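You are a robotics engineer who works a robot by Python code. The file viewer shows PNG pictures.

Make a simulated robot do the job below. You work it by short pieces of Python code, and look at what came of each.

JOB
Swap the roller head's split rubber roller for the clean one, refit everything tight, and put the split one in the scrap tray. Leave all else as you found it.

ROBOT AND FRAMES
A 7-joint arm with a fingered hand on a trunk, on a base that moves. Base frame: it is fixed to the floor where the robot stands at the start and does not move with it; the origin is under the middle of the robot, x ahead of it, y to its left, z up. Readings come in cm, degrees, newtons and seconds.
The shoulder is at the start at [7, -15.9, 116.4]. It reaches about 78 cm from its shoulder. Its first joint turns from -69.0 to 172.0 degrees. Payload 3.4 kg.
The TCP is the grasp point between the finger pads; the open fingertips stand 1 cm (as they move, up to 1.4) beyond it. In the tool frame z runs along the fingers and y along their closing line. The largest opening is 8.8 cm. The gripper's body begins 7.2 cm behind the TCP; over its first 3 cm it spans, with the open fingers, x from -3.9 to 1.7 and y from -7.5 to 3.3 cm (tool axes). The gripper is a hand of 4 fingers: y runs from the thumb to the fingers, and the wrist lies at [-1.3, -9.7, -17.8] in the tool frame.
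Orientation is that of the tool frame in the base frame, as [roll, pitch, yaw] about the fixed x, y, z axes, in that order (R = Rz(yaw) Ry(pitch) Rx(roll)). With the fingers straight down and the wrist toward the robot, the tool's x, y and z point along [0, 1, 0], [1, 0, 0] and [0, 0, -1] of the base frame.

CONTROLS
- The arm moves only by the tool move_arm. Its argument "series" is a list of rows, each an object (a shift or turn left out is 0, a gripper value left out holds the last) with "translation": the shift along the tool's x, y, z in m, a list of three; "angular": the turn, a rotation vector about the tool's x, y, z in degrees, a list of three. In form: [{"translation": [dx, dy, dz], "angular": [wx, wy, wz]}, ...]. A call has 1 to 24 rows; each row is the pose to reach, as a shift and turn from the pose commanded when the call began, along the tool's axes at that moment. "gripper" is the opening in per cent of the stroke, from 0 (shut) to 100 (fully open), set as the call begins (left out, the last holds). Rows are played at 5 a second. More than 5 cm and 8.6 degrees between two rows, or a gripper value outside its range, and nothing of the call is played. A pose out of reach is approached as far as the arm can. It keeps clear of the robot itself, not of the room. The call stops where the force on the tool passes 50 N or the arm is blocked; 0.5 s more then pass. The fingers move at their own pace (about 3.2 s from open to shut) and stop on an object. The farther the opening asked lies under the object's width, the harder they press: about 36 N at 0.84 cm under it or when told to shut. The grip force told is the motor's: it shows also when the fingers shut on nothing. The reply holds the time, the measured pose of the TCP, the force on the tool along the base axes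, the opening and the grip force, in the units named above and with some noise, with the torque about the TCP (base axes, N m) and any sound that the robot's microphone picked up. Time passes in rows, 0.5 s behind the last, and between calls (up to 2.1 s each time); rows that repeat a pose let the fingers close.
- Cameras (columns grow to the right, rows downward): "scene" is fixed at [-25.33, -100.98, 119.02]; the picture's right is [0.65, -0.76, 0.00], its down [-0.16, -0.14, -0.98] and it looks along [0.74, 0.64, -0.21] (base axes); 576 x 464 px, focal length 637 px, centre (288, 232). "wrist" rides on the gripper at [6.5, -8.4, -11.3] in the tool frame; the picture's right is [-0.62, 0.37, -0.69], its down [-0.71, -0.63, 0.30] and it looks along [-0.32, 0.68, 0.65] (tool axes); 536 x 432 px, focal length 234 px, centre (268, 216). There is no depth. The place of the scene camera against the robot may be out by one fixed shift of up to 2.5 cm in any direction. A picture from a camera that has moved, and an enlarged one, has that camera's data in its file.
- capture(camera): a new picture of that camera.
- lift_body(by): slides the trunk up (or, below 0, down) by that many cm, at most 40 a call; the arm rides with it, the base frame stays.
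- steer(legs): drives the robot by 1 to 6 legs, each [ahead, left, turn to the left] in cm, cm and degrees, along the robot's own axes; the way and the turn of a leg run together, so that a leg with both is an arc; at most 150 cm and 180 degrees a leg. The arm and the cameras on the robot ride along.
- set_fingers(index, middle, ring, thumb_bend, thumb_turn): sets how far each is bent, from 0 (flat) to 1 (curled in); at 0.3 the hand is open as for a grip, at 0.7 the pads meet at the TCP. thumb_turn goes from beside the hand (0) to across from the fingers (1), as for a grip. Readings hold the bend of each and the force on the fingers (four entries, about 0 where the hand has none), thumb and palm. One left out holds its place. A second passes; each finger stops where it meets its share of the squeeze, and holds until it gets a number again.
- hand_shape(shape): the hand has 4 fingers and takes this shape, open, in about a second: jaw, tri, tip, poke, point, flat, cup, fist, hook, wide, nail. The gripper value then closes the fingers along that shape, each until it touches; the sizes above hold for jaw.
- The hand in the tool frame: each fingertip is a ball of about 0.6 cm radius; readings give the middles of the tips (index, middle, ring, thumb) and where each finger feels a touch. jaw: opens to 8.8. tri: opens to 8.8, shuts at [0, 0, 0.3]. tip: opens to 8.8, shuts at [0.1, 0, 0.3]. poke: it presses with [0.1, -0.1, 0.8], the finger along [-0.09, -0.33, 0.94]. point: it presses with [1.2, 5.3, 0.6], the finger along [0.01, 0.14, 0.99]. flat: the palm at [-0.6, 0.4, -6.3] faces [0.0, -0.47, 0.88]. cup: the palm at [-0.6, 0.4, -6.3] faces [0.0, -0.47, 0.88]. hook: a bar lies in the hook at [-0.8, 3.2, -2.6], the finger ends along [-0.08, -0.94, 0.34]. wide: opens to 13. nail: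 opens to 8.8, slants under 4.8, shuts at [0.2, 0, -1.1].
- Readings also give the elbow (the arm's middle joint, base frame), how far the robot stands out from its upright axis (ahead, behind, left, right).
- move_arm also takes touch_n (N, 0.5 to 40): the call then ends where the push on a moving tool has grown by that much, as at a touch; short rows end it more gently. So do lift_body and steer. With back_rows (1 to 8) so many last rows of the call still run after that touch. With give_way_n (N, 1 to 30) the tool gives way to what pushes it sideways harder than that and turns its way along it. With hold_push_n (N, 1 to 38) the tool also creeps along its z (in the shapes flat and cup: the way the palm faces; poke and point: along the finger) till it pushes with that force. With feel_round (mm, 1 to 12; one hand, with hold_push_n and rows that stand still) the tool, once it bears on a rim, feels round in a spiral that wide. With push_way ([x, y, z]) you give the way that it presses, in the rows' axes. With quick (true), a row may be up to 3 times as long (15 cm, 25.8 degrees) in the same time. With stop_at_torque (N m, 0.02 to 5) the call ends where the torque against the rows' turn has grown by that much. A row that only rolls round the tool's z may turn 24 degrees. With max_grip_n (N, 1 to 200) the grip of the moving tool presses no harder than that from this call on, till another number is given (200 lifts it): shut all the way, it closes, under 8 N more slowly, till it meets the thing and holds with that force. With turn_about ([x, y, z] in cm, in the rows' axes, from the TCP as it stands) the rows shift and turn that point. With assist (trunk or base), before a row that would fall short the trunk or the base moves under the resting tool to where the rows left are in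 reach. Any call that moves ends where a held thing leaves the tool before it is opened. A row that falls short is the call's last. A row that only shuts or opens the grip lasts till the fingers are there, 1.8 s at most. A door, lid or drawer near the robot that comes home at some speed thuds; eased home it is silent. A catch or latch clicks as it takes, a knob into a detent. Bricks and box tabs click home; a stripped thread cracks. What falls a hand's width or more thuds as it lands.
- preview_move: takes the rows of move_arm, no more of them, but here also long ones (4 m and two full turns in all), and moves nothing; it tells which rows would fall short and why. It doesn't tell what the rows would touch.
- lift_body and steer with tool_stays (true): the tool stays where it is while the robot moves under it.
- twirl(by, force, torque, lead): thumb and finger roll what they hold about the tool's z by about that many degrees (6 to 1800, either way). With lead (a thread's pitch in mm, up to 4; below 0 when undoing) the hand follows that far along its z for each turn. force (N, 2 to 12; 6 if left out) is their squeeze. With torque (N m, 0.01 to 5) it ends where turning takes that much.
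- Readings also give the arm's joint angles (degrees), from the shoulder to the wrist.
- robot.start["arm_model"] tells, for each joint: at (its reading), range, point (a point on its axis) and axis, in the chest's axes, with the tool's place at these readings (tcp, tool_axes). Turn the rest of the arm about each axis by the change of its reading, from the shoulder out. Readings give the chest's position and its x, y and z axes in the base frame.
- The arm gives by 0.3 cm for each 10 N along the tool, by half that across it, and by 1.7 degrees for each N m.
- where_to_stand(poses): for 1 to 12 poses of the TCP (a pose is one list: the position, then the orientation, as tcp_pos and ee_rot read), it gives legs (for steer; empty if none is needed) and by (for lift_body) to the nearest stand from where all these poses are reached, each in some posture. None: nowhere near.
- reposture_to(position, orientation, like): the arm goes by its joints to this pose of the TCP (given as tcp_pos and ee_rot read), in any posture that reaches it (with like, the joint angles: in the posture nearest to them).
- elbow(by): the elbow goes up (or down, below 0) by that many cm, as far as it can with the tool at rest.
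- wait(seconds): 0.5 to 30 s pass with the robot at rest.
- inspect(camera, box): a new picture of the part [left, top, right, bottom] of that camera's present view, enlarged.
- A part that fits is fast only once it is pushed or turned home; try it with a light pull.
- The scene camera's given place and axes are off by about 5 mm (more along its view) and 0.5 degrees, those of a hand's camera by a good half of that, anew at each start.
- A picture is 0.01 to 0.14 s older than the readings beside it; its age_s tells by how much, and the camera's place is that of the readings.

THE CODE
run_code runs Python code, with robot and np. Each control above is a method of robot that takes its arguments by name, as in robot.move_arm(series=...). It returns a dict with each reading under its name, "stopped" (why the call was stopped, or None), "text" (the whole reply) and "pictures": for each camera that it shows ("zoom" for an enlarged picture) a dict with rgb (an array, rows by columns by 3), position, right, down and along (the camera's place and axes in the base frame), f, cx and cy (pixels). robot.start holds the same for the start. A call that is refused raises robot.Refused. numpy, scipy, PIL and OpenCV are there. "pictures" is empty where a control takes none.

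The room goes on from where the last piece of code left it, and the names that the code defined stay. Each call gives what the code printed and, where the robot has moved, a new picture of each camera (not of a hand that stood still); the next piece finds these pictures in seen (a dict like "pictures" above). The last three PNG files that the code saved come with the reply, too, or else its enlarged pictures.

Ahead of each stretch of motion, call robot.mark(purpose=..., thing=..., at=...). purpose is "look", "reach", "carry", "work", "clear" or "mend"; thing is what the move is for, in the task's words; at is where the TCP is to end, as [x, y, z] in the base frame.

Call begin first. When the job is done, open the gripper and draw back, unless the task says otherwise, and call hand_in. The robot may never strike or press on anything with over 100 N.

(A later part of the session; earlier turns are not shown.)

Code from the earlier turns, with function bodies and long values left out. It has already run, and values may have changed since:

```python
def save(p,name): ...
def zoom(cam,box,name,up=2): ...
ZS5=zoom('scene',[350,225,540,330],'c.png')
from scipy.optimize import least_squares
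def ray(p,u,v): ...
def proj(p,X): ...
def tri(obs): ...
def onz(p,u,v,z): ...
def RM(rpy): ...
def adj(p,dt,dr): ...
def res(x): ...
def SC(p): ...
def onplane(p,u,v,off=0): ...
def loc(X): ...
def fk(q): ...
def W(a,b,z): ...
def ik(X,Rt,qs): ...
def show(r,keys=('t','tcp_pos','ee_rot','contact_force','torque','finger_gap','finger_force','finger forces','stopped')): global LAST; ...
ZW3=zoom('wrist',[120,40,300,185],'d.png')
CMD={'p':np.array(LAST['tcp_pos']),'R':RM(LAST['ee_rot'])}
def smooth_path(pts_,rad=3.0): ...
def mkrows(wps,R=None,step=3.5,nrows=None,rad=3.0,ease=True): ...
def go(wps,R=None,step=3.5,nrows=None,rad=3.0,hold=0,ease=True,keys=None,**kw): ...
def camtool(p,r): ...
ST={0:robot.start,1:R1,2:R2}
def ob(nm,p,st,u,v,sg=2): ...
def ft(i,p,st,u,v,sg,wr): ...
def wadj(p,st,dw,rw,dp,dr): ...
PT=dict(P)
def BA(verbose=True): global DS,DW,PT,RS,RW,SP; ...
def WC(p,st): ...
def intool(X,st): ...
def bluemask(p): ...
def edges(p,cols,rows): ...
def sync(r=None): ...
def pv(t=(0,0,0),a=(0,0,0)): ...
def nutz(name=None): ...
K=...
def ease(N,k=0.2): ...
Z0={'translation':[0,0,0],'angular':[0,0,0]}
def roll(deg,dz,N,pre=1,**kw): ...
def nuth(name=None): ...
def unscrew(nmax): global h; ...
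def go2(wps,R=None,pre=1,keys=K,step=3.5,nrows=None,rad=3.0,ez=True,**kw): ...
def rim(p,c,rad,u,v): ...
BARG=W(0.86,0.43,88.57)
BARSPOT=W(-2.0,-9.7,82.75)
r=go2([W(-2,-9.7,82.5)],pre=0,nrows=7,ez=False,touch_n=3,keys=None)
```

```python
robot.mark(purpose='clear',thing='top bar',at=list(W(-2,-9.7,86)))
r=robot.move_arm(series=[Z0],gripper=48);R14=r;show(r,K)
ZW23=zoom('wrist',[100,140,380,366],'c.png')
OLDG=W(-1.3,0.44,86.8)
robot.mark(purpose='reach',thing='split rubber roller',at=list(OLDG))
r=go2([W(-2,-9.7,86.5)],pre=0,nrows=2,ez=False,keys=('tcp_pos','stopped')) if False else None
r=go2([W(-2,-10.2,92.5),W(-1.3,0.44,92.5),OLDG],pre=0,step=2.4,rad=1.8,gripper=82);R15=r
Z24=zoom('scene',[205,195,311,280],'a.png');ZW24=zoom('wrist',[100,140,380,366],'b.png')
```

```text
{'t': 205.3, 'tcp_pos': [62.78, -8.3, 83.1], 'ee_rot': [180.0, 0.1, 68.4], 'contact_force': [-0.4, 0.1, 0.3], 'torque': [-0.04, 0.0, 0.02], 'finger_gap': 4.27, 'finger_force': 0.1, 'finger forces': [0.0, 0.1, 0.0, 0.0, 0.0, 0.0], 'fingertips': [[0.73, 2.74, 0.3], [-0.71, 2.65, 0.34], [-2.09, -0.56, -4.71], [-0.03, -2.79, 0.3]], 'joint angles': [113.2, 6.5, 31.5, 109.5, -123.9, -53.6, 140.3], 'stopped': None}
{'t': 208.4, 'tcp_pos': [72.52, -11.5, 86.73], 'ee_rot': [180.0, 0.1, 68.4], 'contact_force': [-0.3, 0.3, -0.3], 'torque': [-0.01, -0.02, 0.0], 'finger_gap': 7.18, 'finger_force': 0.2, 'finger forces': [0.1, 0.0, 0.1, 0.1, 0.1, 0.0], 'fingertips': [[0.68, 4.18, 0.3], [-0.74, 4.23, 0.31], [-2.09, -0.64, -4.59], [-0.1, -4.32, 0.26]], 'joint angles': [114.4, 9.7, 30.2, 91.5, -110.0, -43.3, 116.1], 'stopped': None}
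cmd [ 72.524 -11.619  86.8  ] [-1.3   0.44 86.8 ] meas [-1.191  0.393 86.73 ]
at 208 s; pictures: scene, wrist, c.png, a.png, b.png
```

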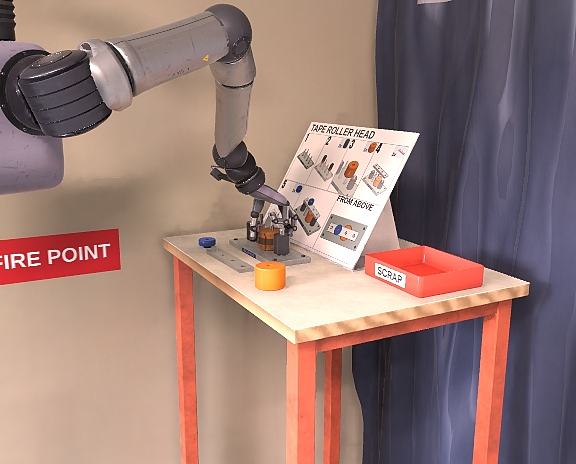

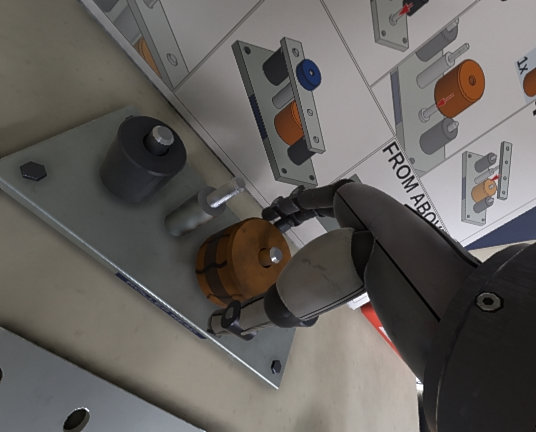

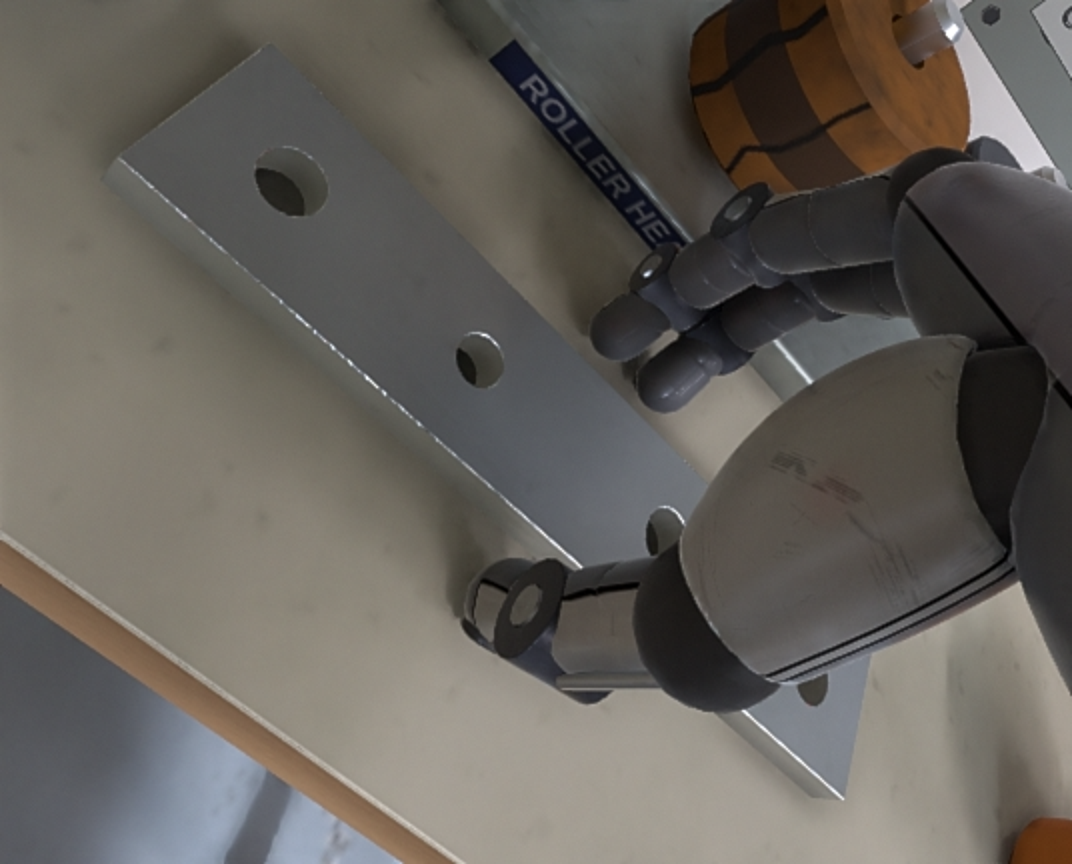

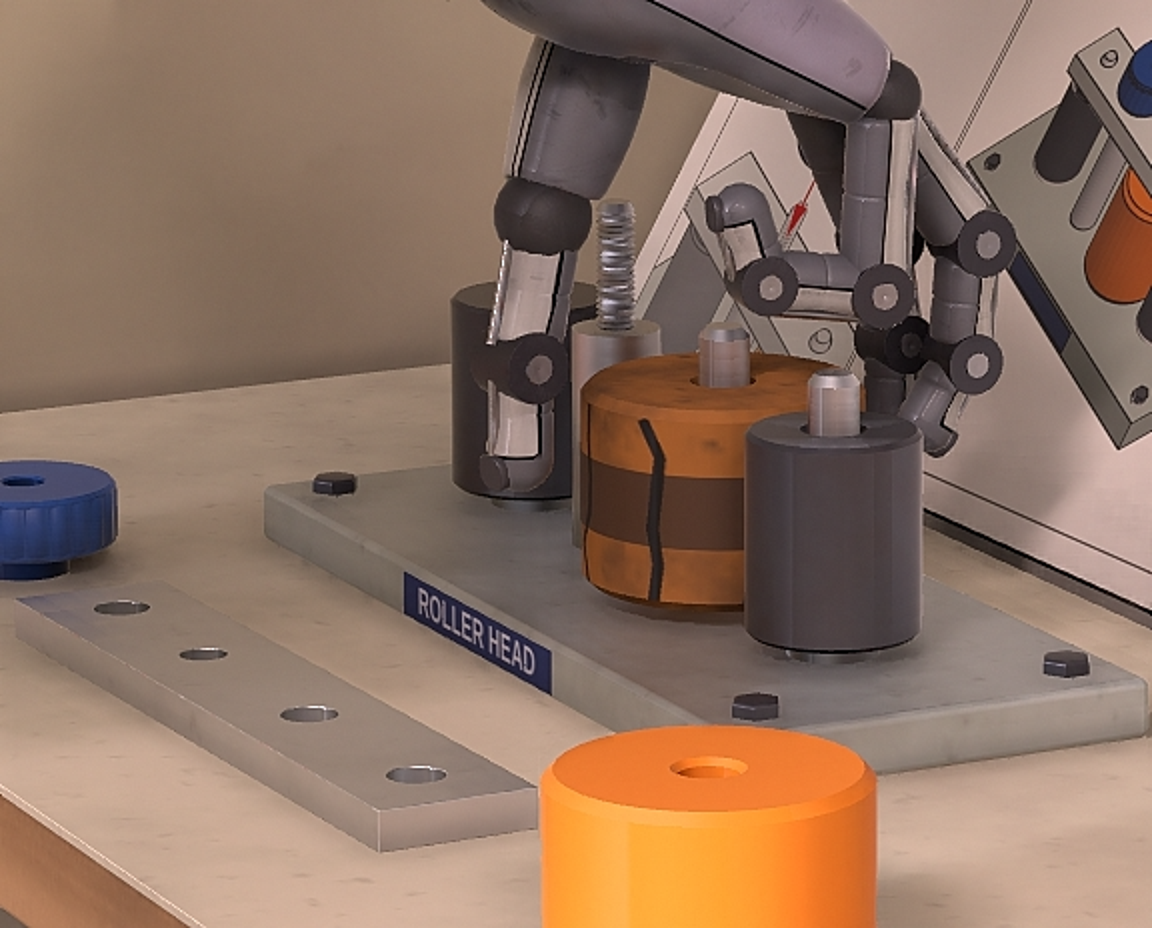

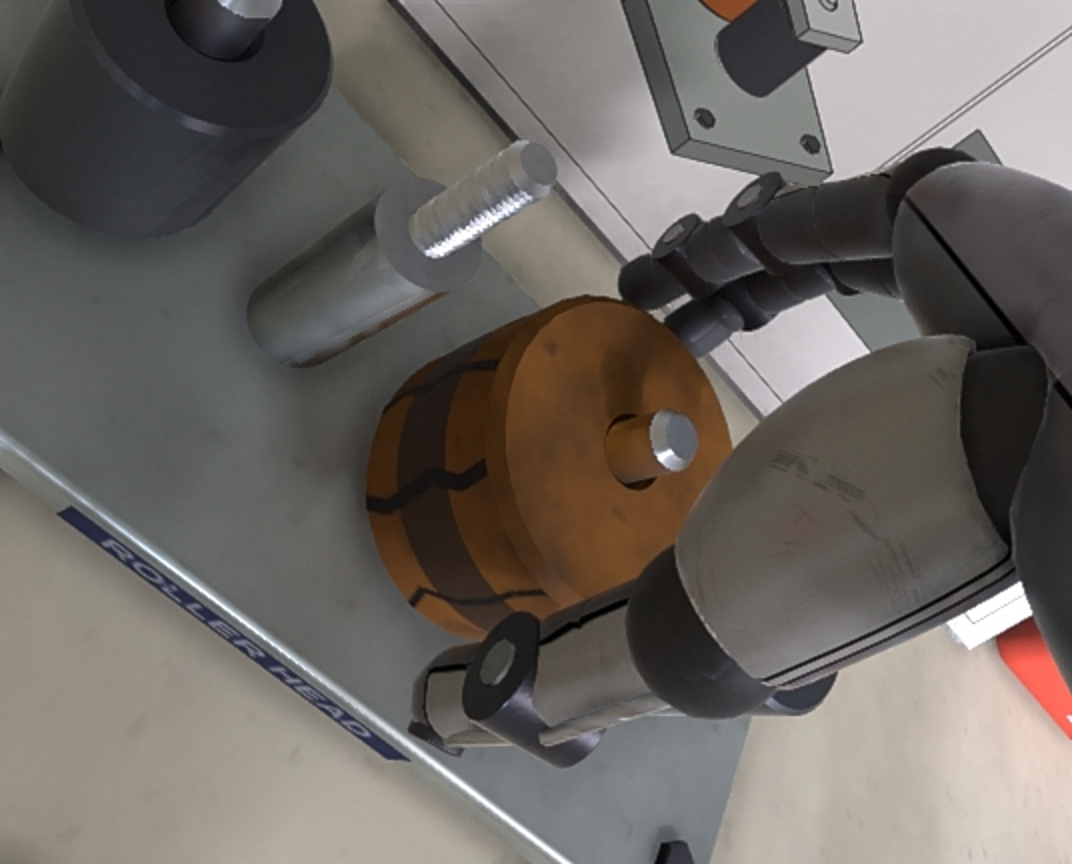

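```python
r=show(robot.move_arm(series=[Z0],gripper=0,max_grip_n=12),None);R16=r
ZW25=zoom('wrist',[170,190,330,319],'c.png')
TRAY=W(-30.3,17.0,85.4)
ff=r['finger forces']
if ff[4]>6 and ff[0]+ff[1]>6:
    robot.mark(purpose='carry',thing='split rubber roller: off its pin and into the scrap tray',at=list(TRAY))
    r=go2([OLDG+[0,0,7.0]],pre=0,nrows=12,touch_n=9);R17=r
Z25=zoom('scene',[215,170,311,247],'a.png');ZW26=zoom('wrist',[170,190,330,319],'b.png')
for u,v in[(222,272),(493,785)]: print(loc(onz(WC(ZW3,1),u,v,82.05)))
for u,v in[(275,176),(645,231),(853,660),(552,728)]: print(loc(onz(WC(ZW3,1),u,v,86.2)))
print(tri([(WC(ZW3,1),275,176),(SC(ZS5),97,322)]))
```

```text
t: 210.3
tcp_pos: [72.54, -11.51, 86.72]
ee_rot: [180.0, 0.1, 68.4]
contact_force: [1.2, 0.6, 0.4]
mean force: [0.11, -0.17, -0.2]
torque: [0.02, 0.01, 0.02]
finger_gap: 4.97
finger_force: 11.6
shape: tri
bend: [0.48, 0.47, 0.99, 0.47, 0.99]
finger forces: [5.8, 5.6, 0.0, 0.1, 10.9, 0.0]
fingertips: [[0.74, 3.17, 0.35], [-0.71, 3.11, 0.3], [-2.06, -0.57, -5.25], [0.0, -3.32, 0.21]]
touch: [[0.71, 2.69, 0.26], [-0.63, 2.68, 0.31], -, [0.05, -2.77, 0.28]]
joint angles: [114.3, 9.7, 30.2, 91.4, -110.0, -43.3, 116.1]
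elbow: [48.32, -23.22, 125.53]
joints allow a turn about the tool's z of: [90.0, -140.0]
trunk travel left (down, up): [-78.8, 5.2]
robot x, y, heading: [15.34, -3.94, -0.0]
stands out: [62.9, 25.8, 25.2, 25.9]
chest position: [15.16, -4.11, 116.42]
chest axes: [[1.0, -0.0003, -0.001], [0.0003, 1.0, 0.0008], [0.001, -0.0008, 1.0]]
{'t': 213.8, 'tcp_pos': [72.49, -11.55, 93.67], 'ee_rot': [180.0, 0.1, 68.4], 'contact_force': [-0.6, -0.4, -1.9], 'torque': [0.01, 0.02, 0.01], 'finger_gap': 4.98, 'finger_force': 12.0, 'finger forces': [5.7, 5.4, 0.1, 0.1, 11.0, 0.0], 'fingertips': [[0.72, 3.0, 0.29], [-0.71, 3.11, 0.3], [-2.11, -0.39, -5.52], [0.0, -3.32, 0.21]], 'joint angles': [124.1, 13.1, 33.0, 95.6, -100.7, -46.2, 106.5], 'stopped': None}
cmd [ 72.524 -11.619  93.8  ] [-1.3   0.44 93.8 ] meas [-1.248  0.383 93.67 ]
[-21.942  10.502  82.05 ]
[-38.62   10.805  82.05 ]
[-22.155  10.246  86.2  ]
[-22.035  24.74   86.2  ]
[-38.537  24.556  86.2  ]
[-38.706  10.155  86.2  ]
(array([ 74.258, -34.562,  86.067]), [0.03, 0.03])
at 214 s; pictures: scene, wrist, c.png, a.png, b.png
```

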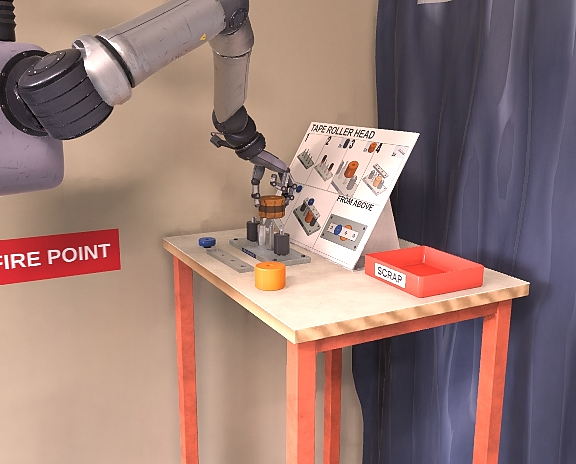

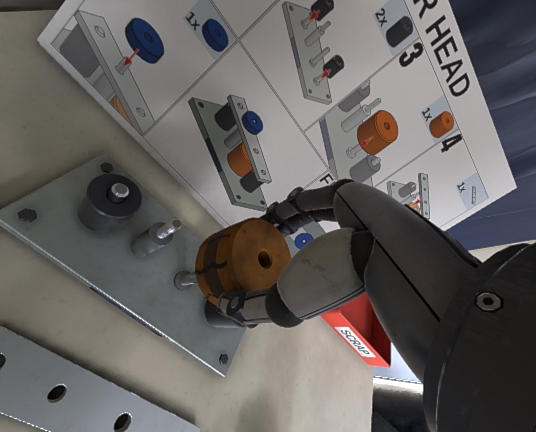

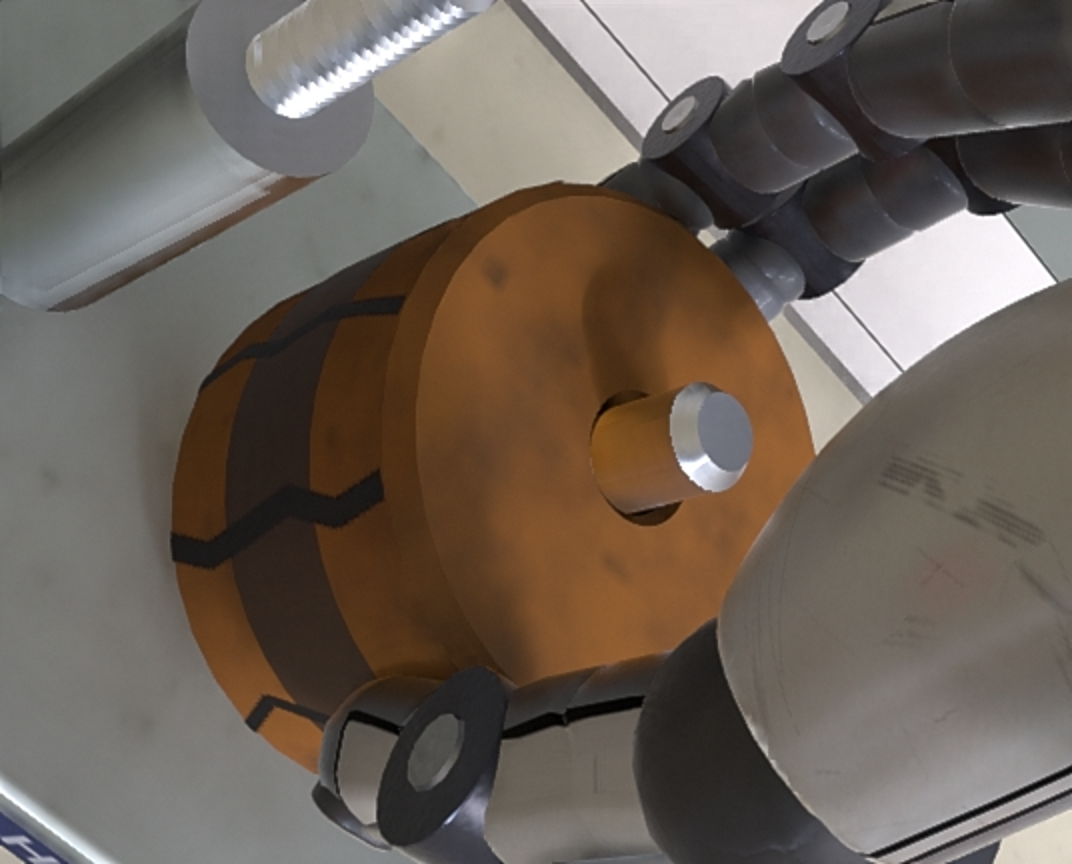

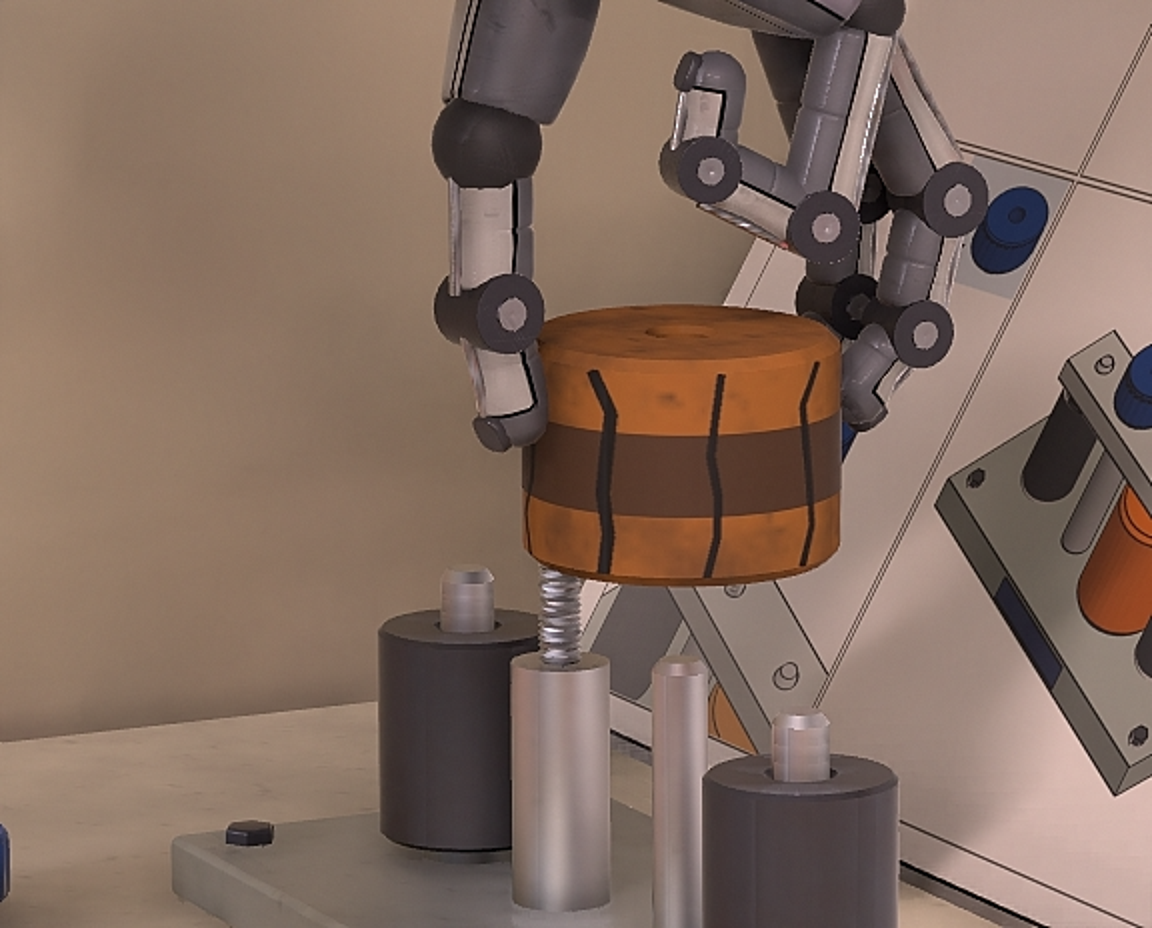

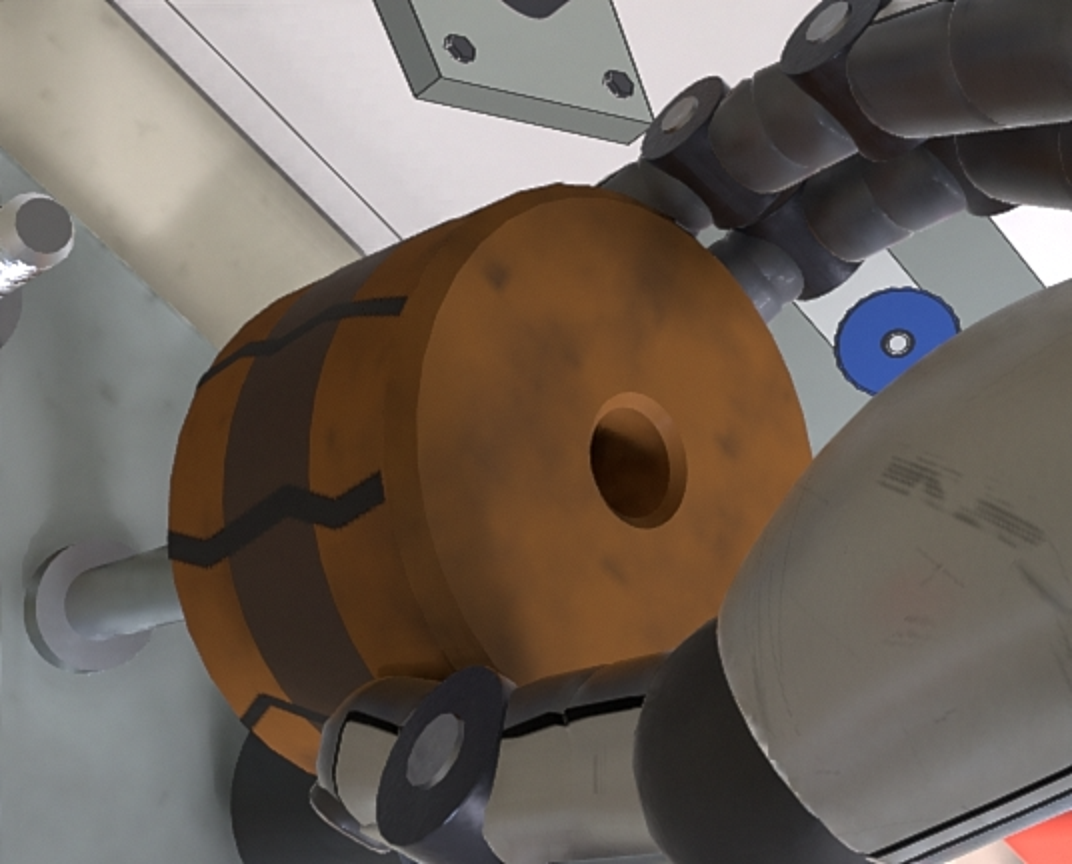

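```python
wps=[W(-27.5,4.0,94),W(-31,17.2,93.5),W(-31,17.2,86.3)]
rows,_,_=mkrows(wps,None,3.8,None,2.5);t=robot.preview_move(series=rows)['text'];print(len(rows),t)
for rw in rows: print(loc(CMD['p']+CMD['R']@np.array(rw['translation'])*100).round(1),end=' ')
if t.startswith('every'):
    r=go2(wps,pre=0,step=3.8,rad=2.5)
    if not r['stopped']: r=go2([W(-31,17.2,84.9)],pre=0,nrows=7,ez=False,touch_n=2.5)
Z26=zoom('scene',[350,190,500,311],'a.png')
```

```text
16 every row is in reach
fingertips at the last pose, as now bent (base frame): [[80.2, -45.7, 85.9], [79.7, -47.1, 85.9], [76.0, -47.1, 91.7], [74.1, -44.1, 85.9]]
[-1.8  0.5 93.8] [-3.3  0.7 93.8] [-5.9  1.1 93.8] [-9.4  1.5 93.9] [-13.    2.   93.9] [-16.6   2.5  93.9] [-20.2   3.   93.9] [-23.7   3.5  94. ] [-27.1   4.9  94. ] [-28.6   8.1  93.8] [-29.5  11.6  93.7] [-30.4  15.1  93.3] [-31.   17.2  90.9] [-31.   17.2  88.4] [-31.   17.2  86.8] [-31.   17.2  86.3] {'t': 217.7, 'tcp_pos': [77.17, -45.47, 86.16], 'ee_rot': [180.0, 0.1, 68.4], 'contact_force': [0.3, -0.2, -1.4], 'torque': [-0.03, 0.01, 0.06], 'finger_gap': 4.92, 'finger_force': 11.6, 'finger forces': [5.3, 6.1, 0.0, 0.0, 11.5, 0.0], 'fingertips': [[0.72, 3.0, 0.29], [-0.71, 3.11, 0.3], [-2.11, -0.39, -5.52], [0.0, -3.32, 0.21]], 'joint angles': [106.1, 42.1, 22.3, 59.3, -69.5, -19.0, 37.7], 'stopped': None}
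cmd [ 77.325 -45.382  86.3  ] [-31.   17.2  86.3] meas [-31.138  17.088  86.16 ]
{'t': 219.4, 'tcp_pos': [77.2, -45.46, 85.52], 'ee_rot': [180.0, 0.1, 68.3], 'contact_force': [-0.7, 0.1, 1.5], 'torque': [0.0, 0.05, 0.0], 'finger_gap': 4.92, 'finger_force': 11.8, 'finger forces': [5.5, 6.0, 0.1, 0.1, 11.8, 0.0], 'fingertips': [[0.72, 3.0, 0.29], [-0.71, 3.11, 0.3], [-2.11, -0.39, -5.52], [0.0, -3.32, 0.21]], 'joint angles': [104.5, 41.7, 22.8, 58.1, -68.8, -18.6, 37.2], 'stopped': "stopped in row 6: the force on the tool changed by as much as was asked; the commanded pose now lies on the row's line, as far along as the tool got"}
cmd [ 77.325 -45.382  85.52 ] [-31.    17.2   85.52] meas [-31.118  17.112  85.52 ]
at 219 s; pictures: scene, wrist, a.png
```

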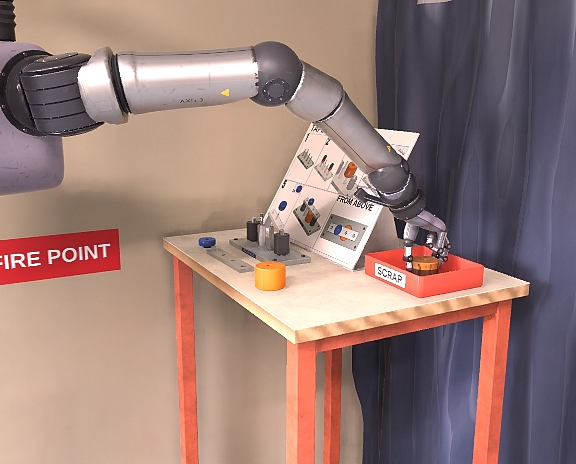

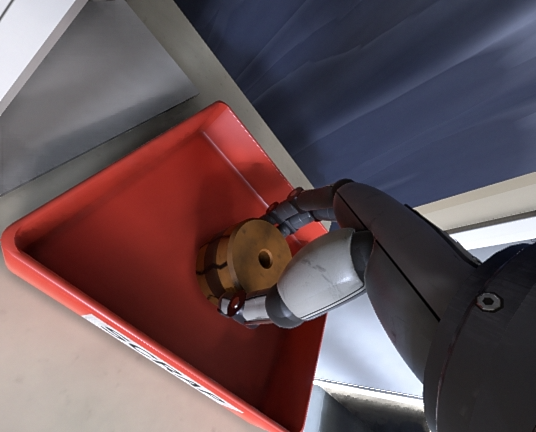

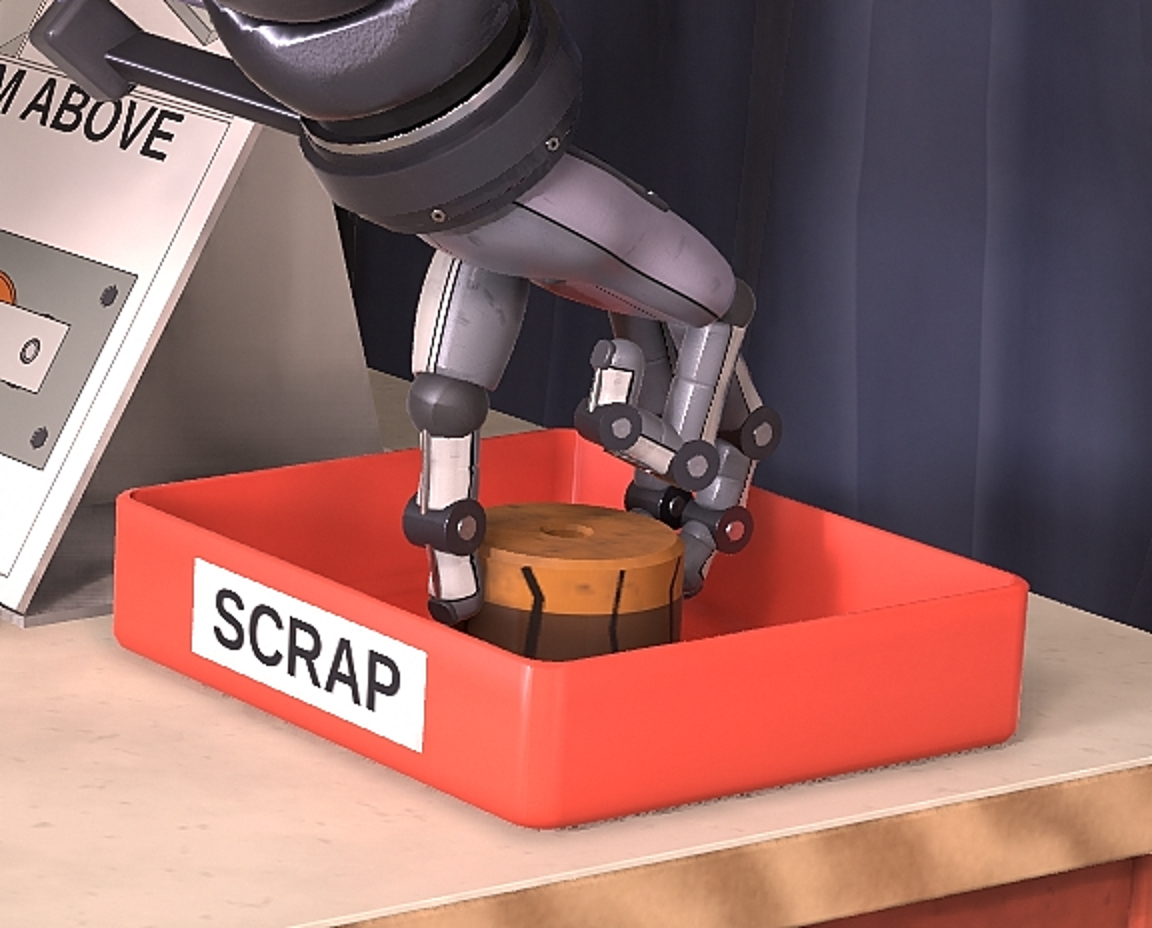

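```python
CLG=W(-20.82,-9.38,85.25)
wps=[W(-31,17.2,92),W(-20.82,-9.38,92),CLG]
rows,_,_=mkrows(wps,None,3.2,None,2.2);t=robot.preview_move(series=rows)['text'];print(len(rows),t)
if t.startswith('every'):
    robot.mark(purpose='clear',thing='split rubber roller',at=list(W(-31,17.2,91)))
    r=robot.move_arm(series=[Z0],gripper=82)
    robot.mark(purpose='reach',thing='clean rubber roller',at=list(CLG))
    r=go2(wps,pre=0,step=3.2,rad=2.2);R18=r
Z27=zoom('scene',[222,220,318,297],'a.png');ZW27=zoom('wrist',[170,190,330,319],'b.png')
```

```text
17 every row is in reach
fingertips at the last pose, as now bent (base frame): [[59.2, -26.5, 85.0], [58.8, -27.8, 85.0], [55.0, -27.8, 90.8], [53.2, -24.8, 85.0]]
{'t': 225.8, 'tcp_pos': [56.09, -26.01, 85.33], 'ee_rot': [179.9, 0.1, 68.4], 'contact_force': [0.8, 0.4, -0.6], 'torque': [-0.02, 0.03, 0.02], 'finger_gap': 7.3, 'finger_force': 0.0, 'finger forces': [0.1, 0.1, 0.0, 0.0, 0.0, 0.1], 'fingertips': [[0.71, 4.23, 0.29], [-0.76, 4.17, 0.36], [-2.09, -0.63, -4.64], [-0.02, -4.22, 0.36]], 'joint angles': [128.0, 46.4, 12.4, 132.6, -151.0, -54.3, 130.4], 'stopped': None}
cmd [ 56.273 -26.226  85.25 ] [-20.82  -9.38  85.25] meas [-20.686  -9.629  85.33 ]
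at 226 s; pictures: scene, wrist, a.png, b.png
```

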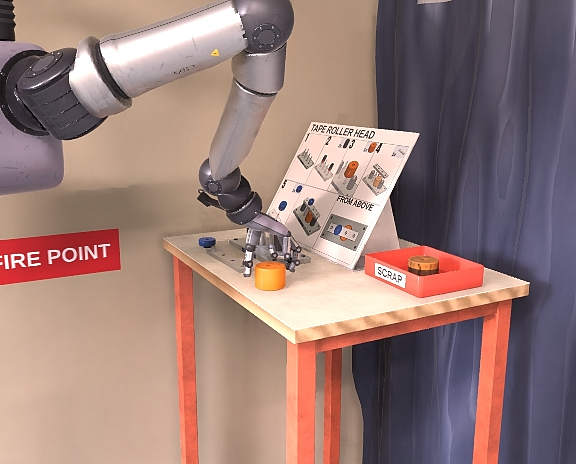

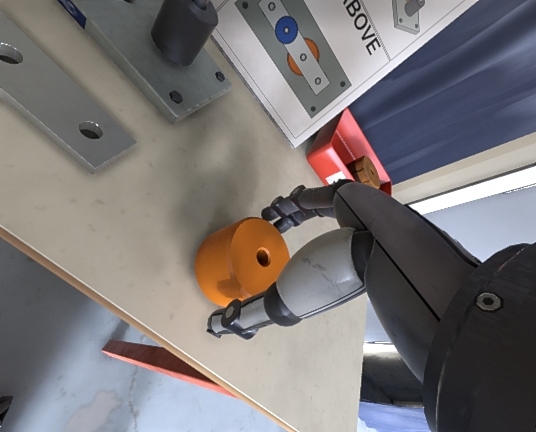

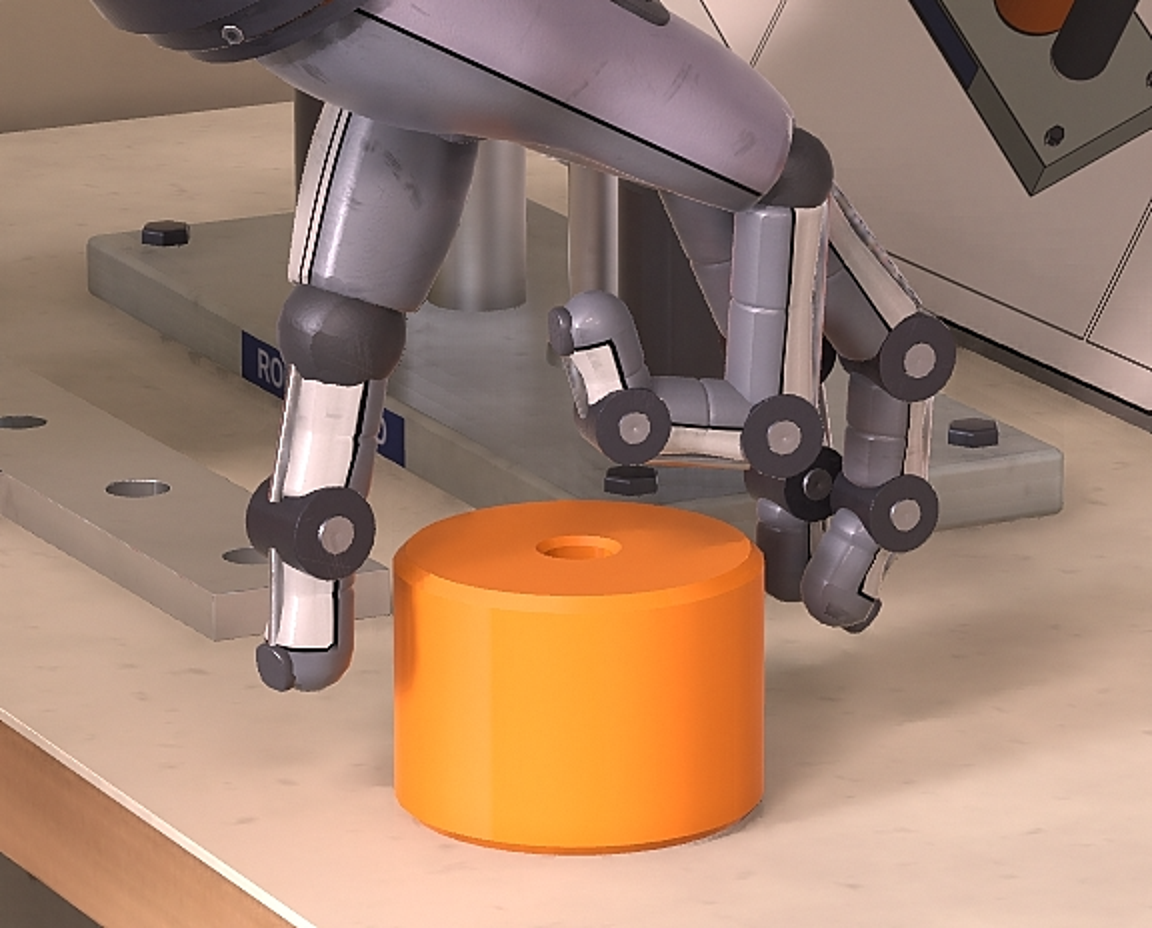

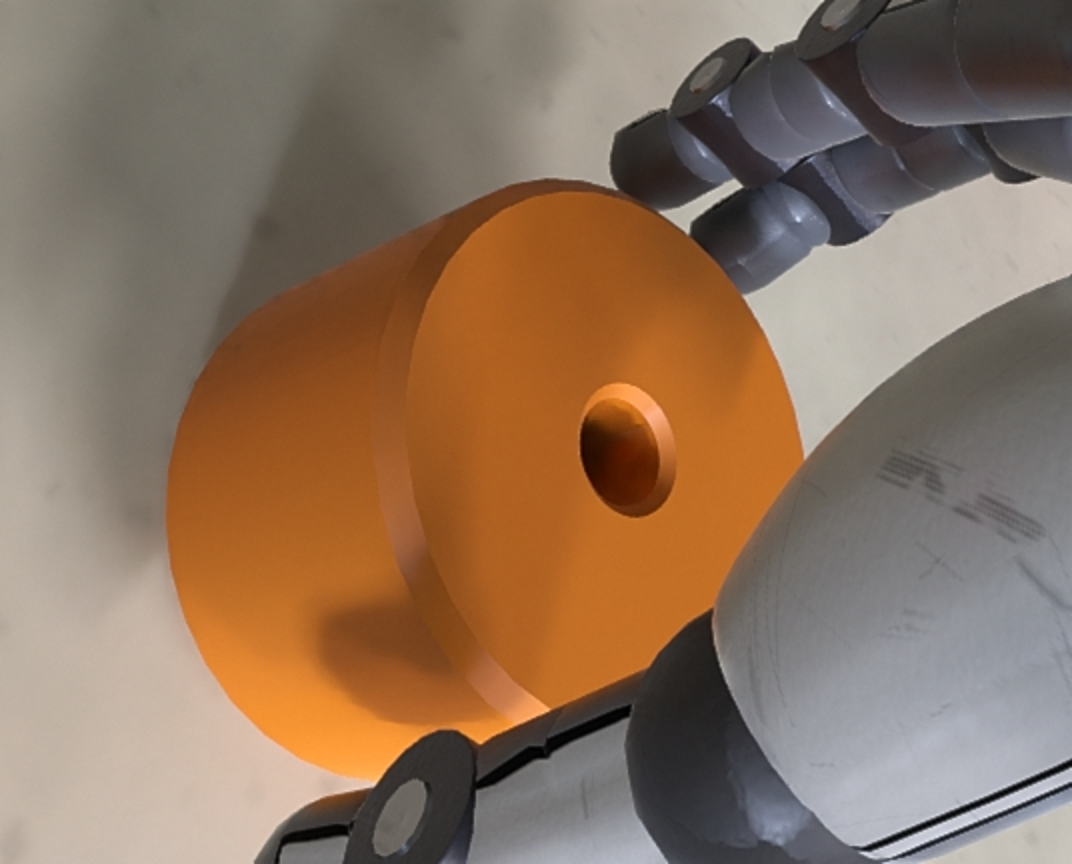

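```python
r=show(robot.move_arm(series=[Z0],gripper=0,max_grip_n=12),K)
ff=r['finger forces']
if ff[4]>6 and ff[0]+ff[1]>6:
    robot.mark(purpose='carry',thing='clean rubber roller: onto the pin of the roller head',at=list(OLDG+[0,0,0.15]))
    r=go2([W(-20.82,-9.38,94),W(-1.3,0.44,94.5),W(-1.3,0.44,92.8)],pre=0,step=2.8,rad=2.2);R19=r
Z28=zoom('scene',[215,170,311,247],'a.png');ZW28=zoom('wrist',[170,190,330,319],'b.png')
```

```text
{'t': 227.7, 'tcp_pos': [56.04, -26.04, 85.29], 'ee_rot': [180.0, 0.1, 68.3], 'contact_force': [0.4, -0.8, 0.9], 'torque': [0.02, 0.04, -0.01], 'finger_gap': 4.97, 'finger_force': 11.5, 'finger forces': [5.9, 5.8, 0.1, 0.0, 11.3, 0.0], 'fingertips': [[0.65, 3.01, 0.32], [-0.69, 2.93, 0.31], [-2.07, -0.54, -5.1], [0.0, -3.18, 0.28]], 'joint angles': [128.0, 46.5, 12.3, 132.7, -151.1, -54.3, 130.4], 'stopped': None}
{'t': 231.2, 'tcp_pos': [72.45, -11.45, 92.92], 'ee_rot': [180.0, 0.1, 68.3], 'contact_force': [-0.5, -0.1, -1.0], 'torque': [-0.01, 0.02, -0.02], 'finger_gap': 4.95, 'finger_force': 11.7, 'finger forces': [5.3, 5.6, 0.0, 0.0, 10.9, 0.0], 'fingertips': [[0.65, 3.01, 0.32], [-0.69, 2.93, 0.31], [-2.11, -0.44, -5.51], [0.0, -3.18, 0.28]], 'joint angles': [122.9, 12.5, 32.6, 95.3, -101.9, -45.8, 107.9], 'stopped': None}
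cmd [ 72.524 -11.619  92.8  ] [-1.3   0.44 92.8 ] meas [-1.17   0.309 92.92 ]
at 231 s; pictures: scene, wrist, a.png, b.png
```

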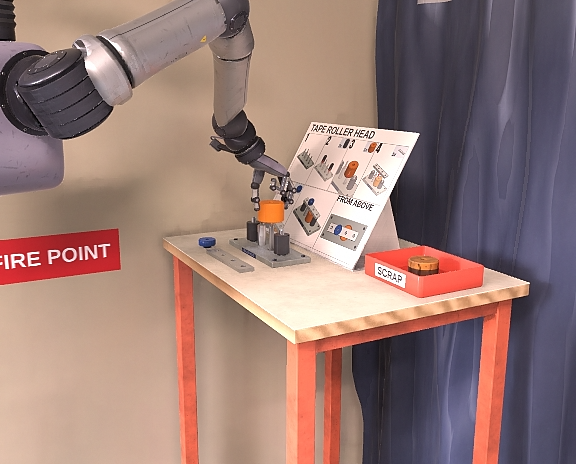

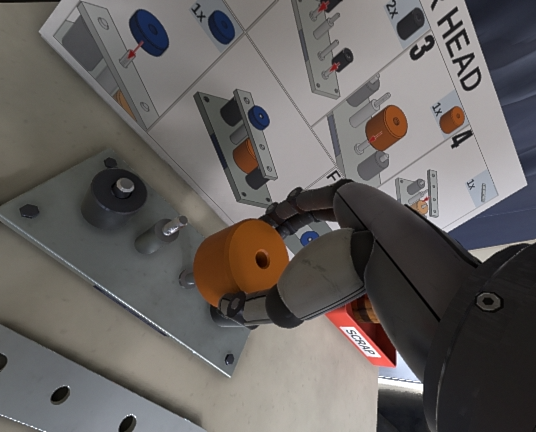

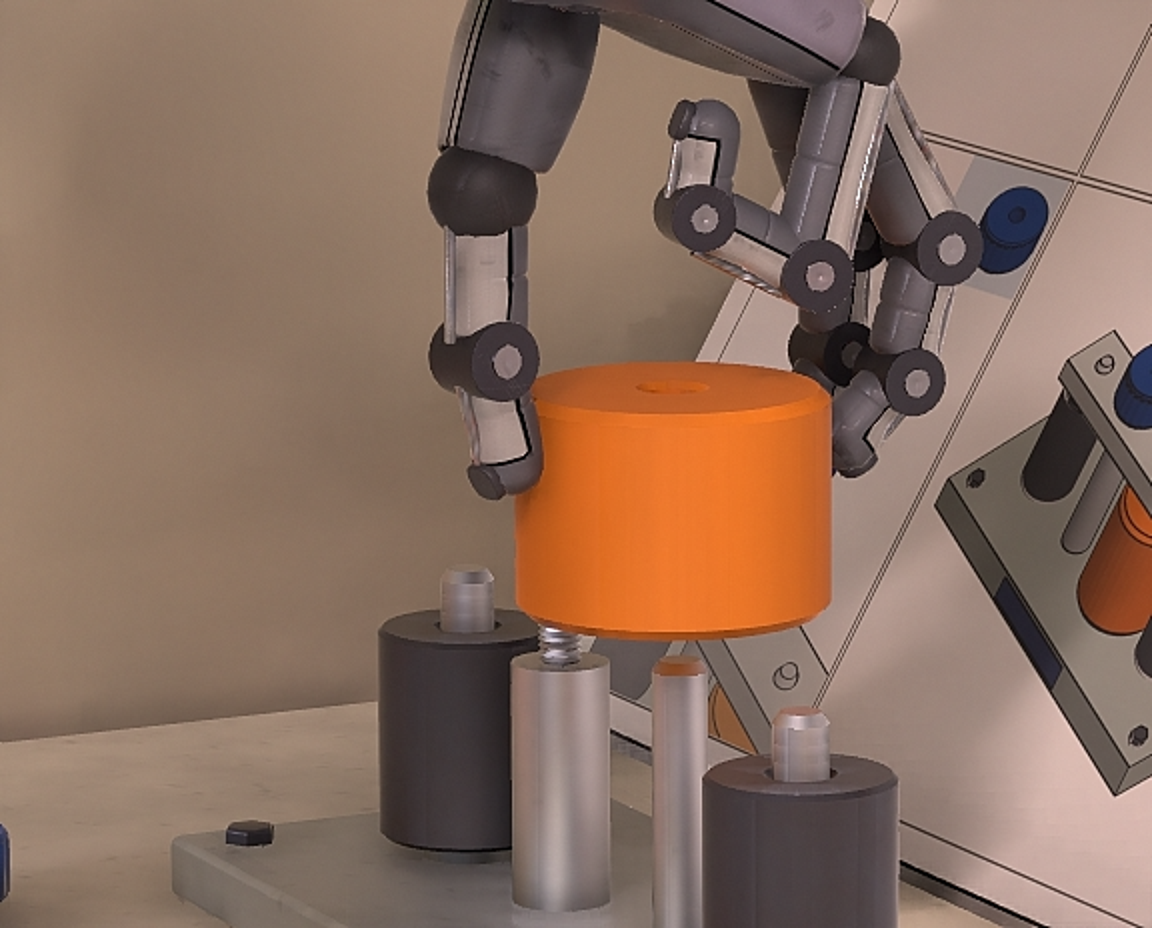

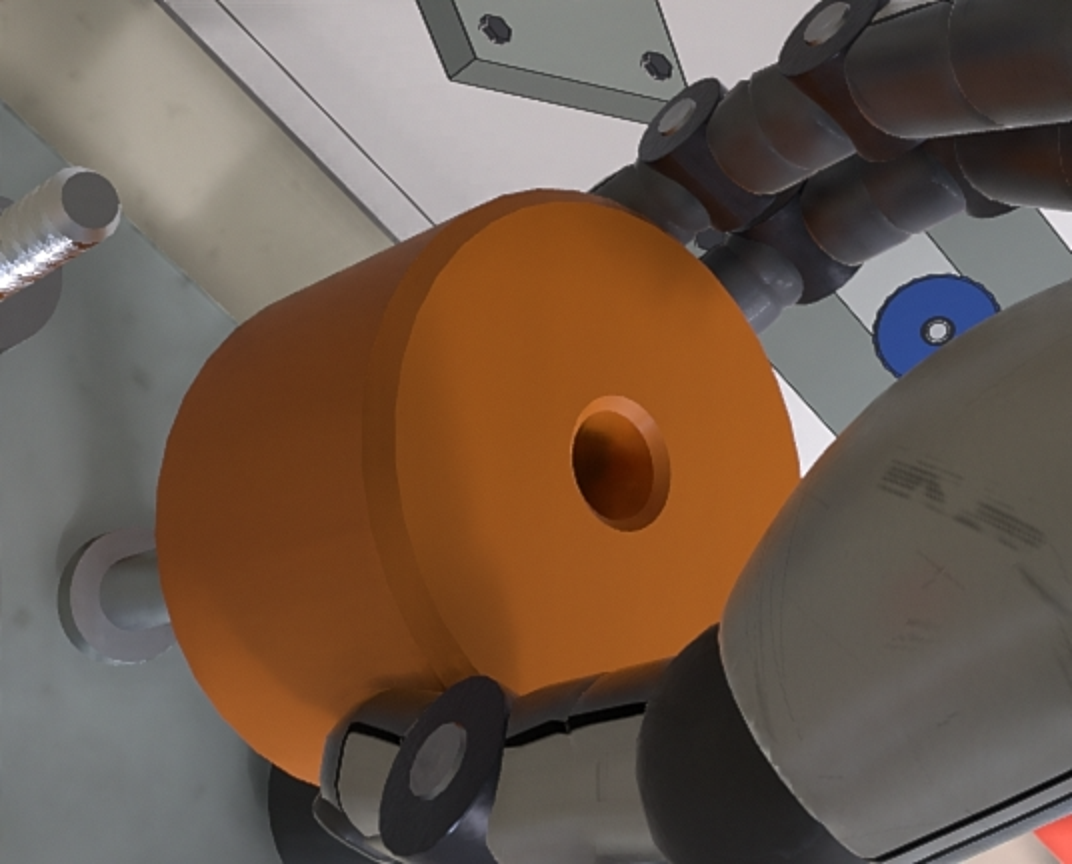

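```python
def fixcam(r,obs):
    ST[99]=r
    def f(x):
        return np.concatenate([x[:3]/0.05,x[3:]/0.08]+[(proj(wadj(p,99,DW,RW,x[:3],x[3:]),PT[k])-[u,v])/1.5 for p,k,u,v in obs])
    s=least_squares(f,np.zeros(6));x=s.x;del ST[99];print('fix',x,'res',s.fun[6:]*1.5)
    def cam(p):
        ST[99]=r;c=wadj(p,99,DW,RW,x[:3],x[3:]);del ST[99];return c
    return cam
cam=fixcam(R19,[(ZW28,'stud',89,200)])
X,e=tri([(cam(ZW28),621.5,463),(SC(Z28),673.5,387)]);print(X,e,X-PT['pinM'],loc(X))
cam0=fixcam(R17,[(ZW26,'stud',42,226)])
X0,e=tri([(cam0(ZW26),639,460),(SC(Z25),680.5,331)]);print(X0,e,X0-PT['pinM'],loc(X0))
```

```text
fix [ 0.039 -0.003  0.021  0.004 -0.006 -0.008] res [ 0.188 -0.342]
[ 72.465 -11.507  93.689] [0.0, 0.0] [-0.076  0.036  4.919] [-1.217  0.344 93.689]
fix [-0.     0.027 -0.008  0.002  0.001  0.002] res [-0.232 -0.084]
[ 72.519 -11.66   94.722] [0.03, 0.03] [-0.021 -0.118  5.952] [-1.34   0.451 94.722]
at 231 s; pictures: none, as the robot has not moved
```

```python
p1=CMD['p']+[0.08,-0.05,-0.5]
r=go2([p1],pre=0,nrows=1,keys=('tcp_pos','stopped'))
def down(zs,**kw):
    p0=CMD['p'].copy();rows=[{'translation':[float(x) for x in CMD['R'].T@np.array([0,0,z-p0[2]])/100],'angular':[0,0,0]} for z in zs]
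    r=robot.move_arm(series=rows,**kw);CMD['p']=np.array([p0[0],p0[1],r['tcp_pos'][2] if r['stopped'] else zs[-1]]);show(r,K);print('cmd',CMD['p'],loc(CMD['p']),'meas',loc(np.array(r['tcp_pos'])));return r
r=down([92.05,91.8,91.55,91.3,90.9,90.4,89.9,89.4,88.9,88.4,87.9,87.5,87.2,86.95,86.75,86.55,86.35],touch_n=3.5);R20=r
Z29=zoom('scene',[215,190,311,267],'a.png');ZW29=zoom('wrist',[170,190,330,319],'b.png')
```

```text
{'tcp_pos': [72.61, -11.5, 92.28], 'stopped': None}
cmd [ 72.604 -11.669  92.3  ] [-1.317  0.533 92.3  ] meas [-1.158  0.477 92.28 ]
{'t': 236.0, 'tcp_pos': [72.66, -11.59, 86.83], 'ee_rot': [180.0, 0.1, 68.4], 'contact_force': [-0.9, -2.3, 0.5], 'torque': [-0.01, 0.0, 0.04], 'finger_gap': 4.92, 'finger_force': 12.2, 'finger forces': [5.8, 6.2, 0.1, 0.0, 11.6, 0.0], 'fingertips': [[0.65, 3.01, 0.32], [-0.69, 2.93, 0.31], [-2.11, -0.44, -5.51], [-0.05, -3.23, 0.33]], 'joint angles': [114.4, 10.1, 30.6, 91.4, -109.8, -43.6, 115.4], 'stopped': "stopped in row 17: the force on the tool changed by as much as was asked; the commanded pose now lies on the row's line, as far along as the tool got"}
cmd [ 72.604 -11.669  86.83 ] [-1.317  0.533 86.83 ] meas [-1.224  0.556 86.83 ]
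at 236 s; pictures: scene, wrist, a.png, b.png
```

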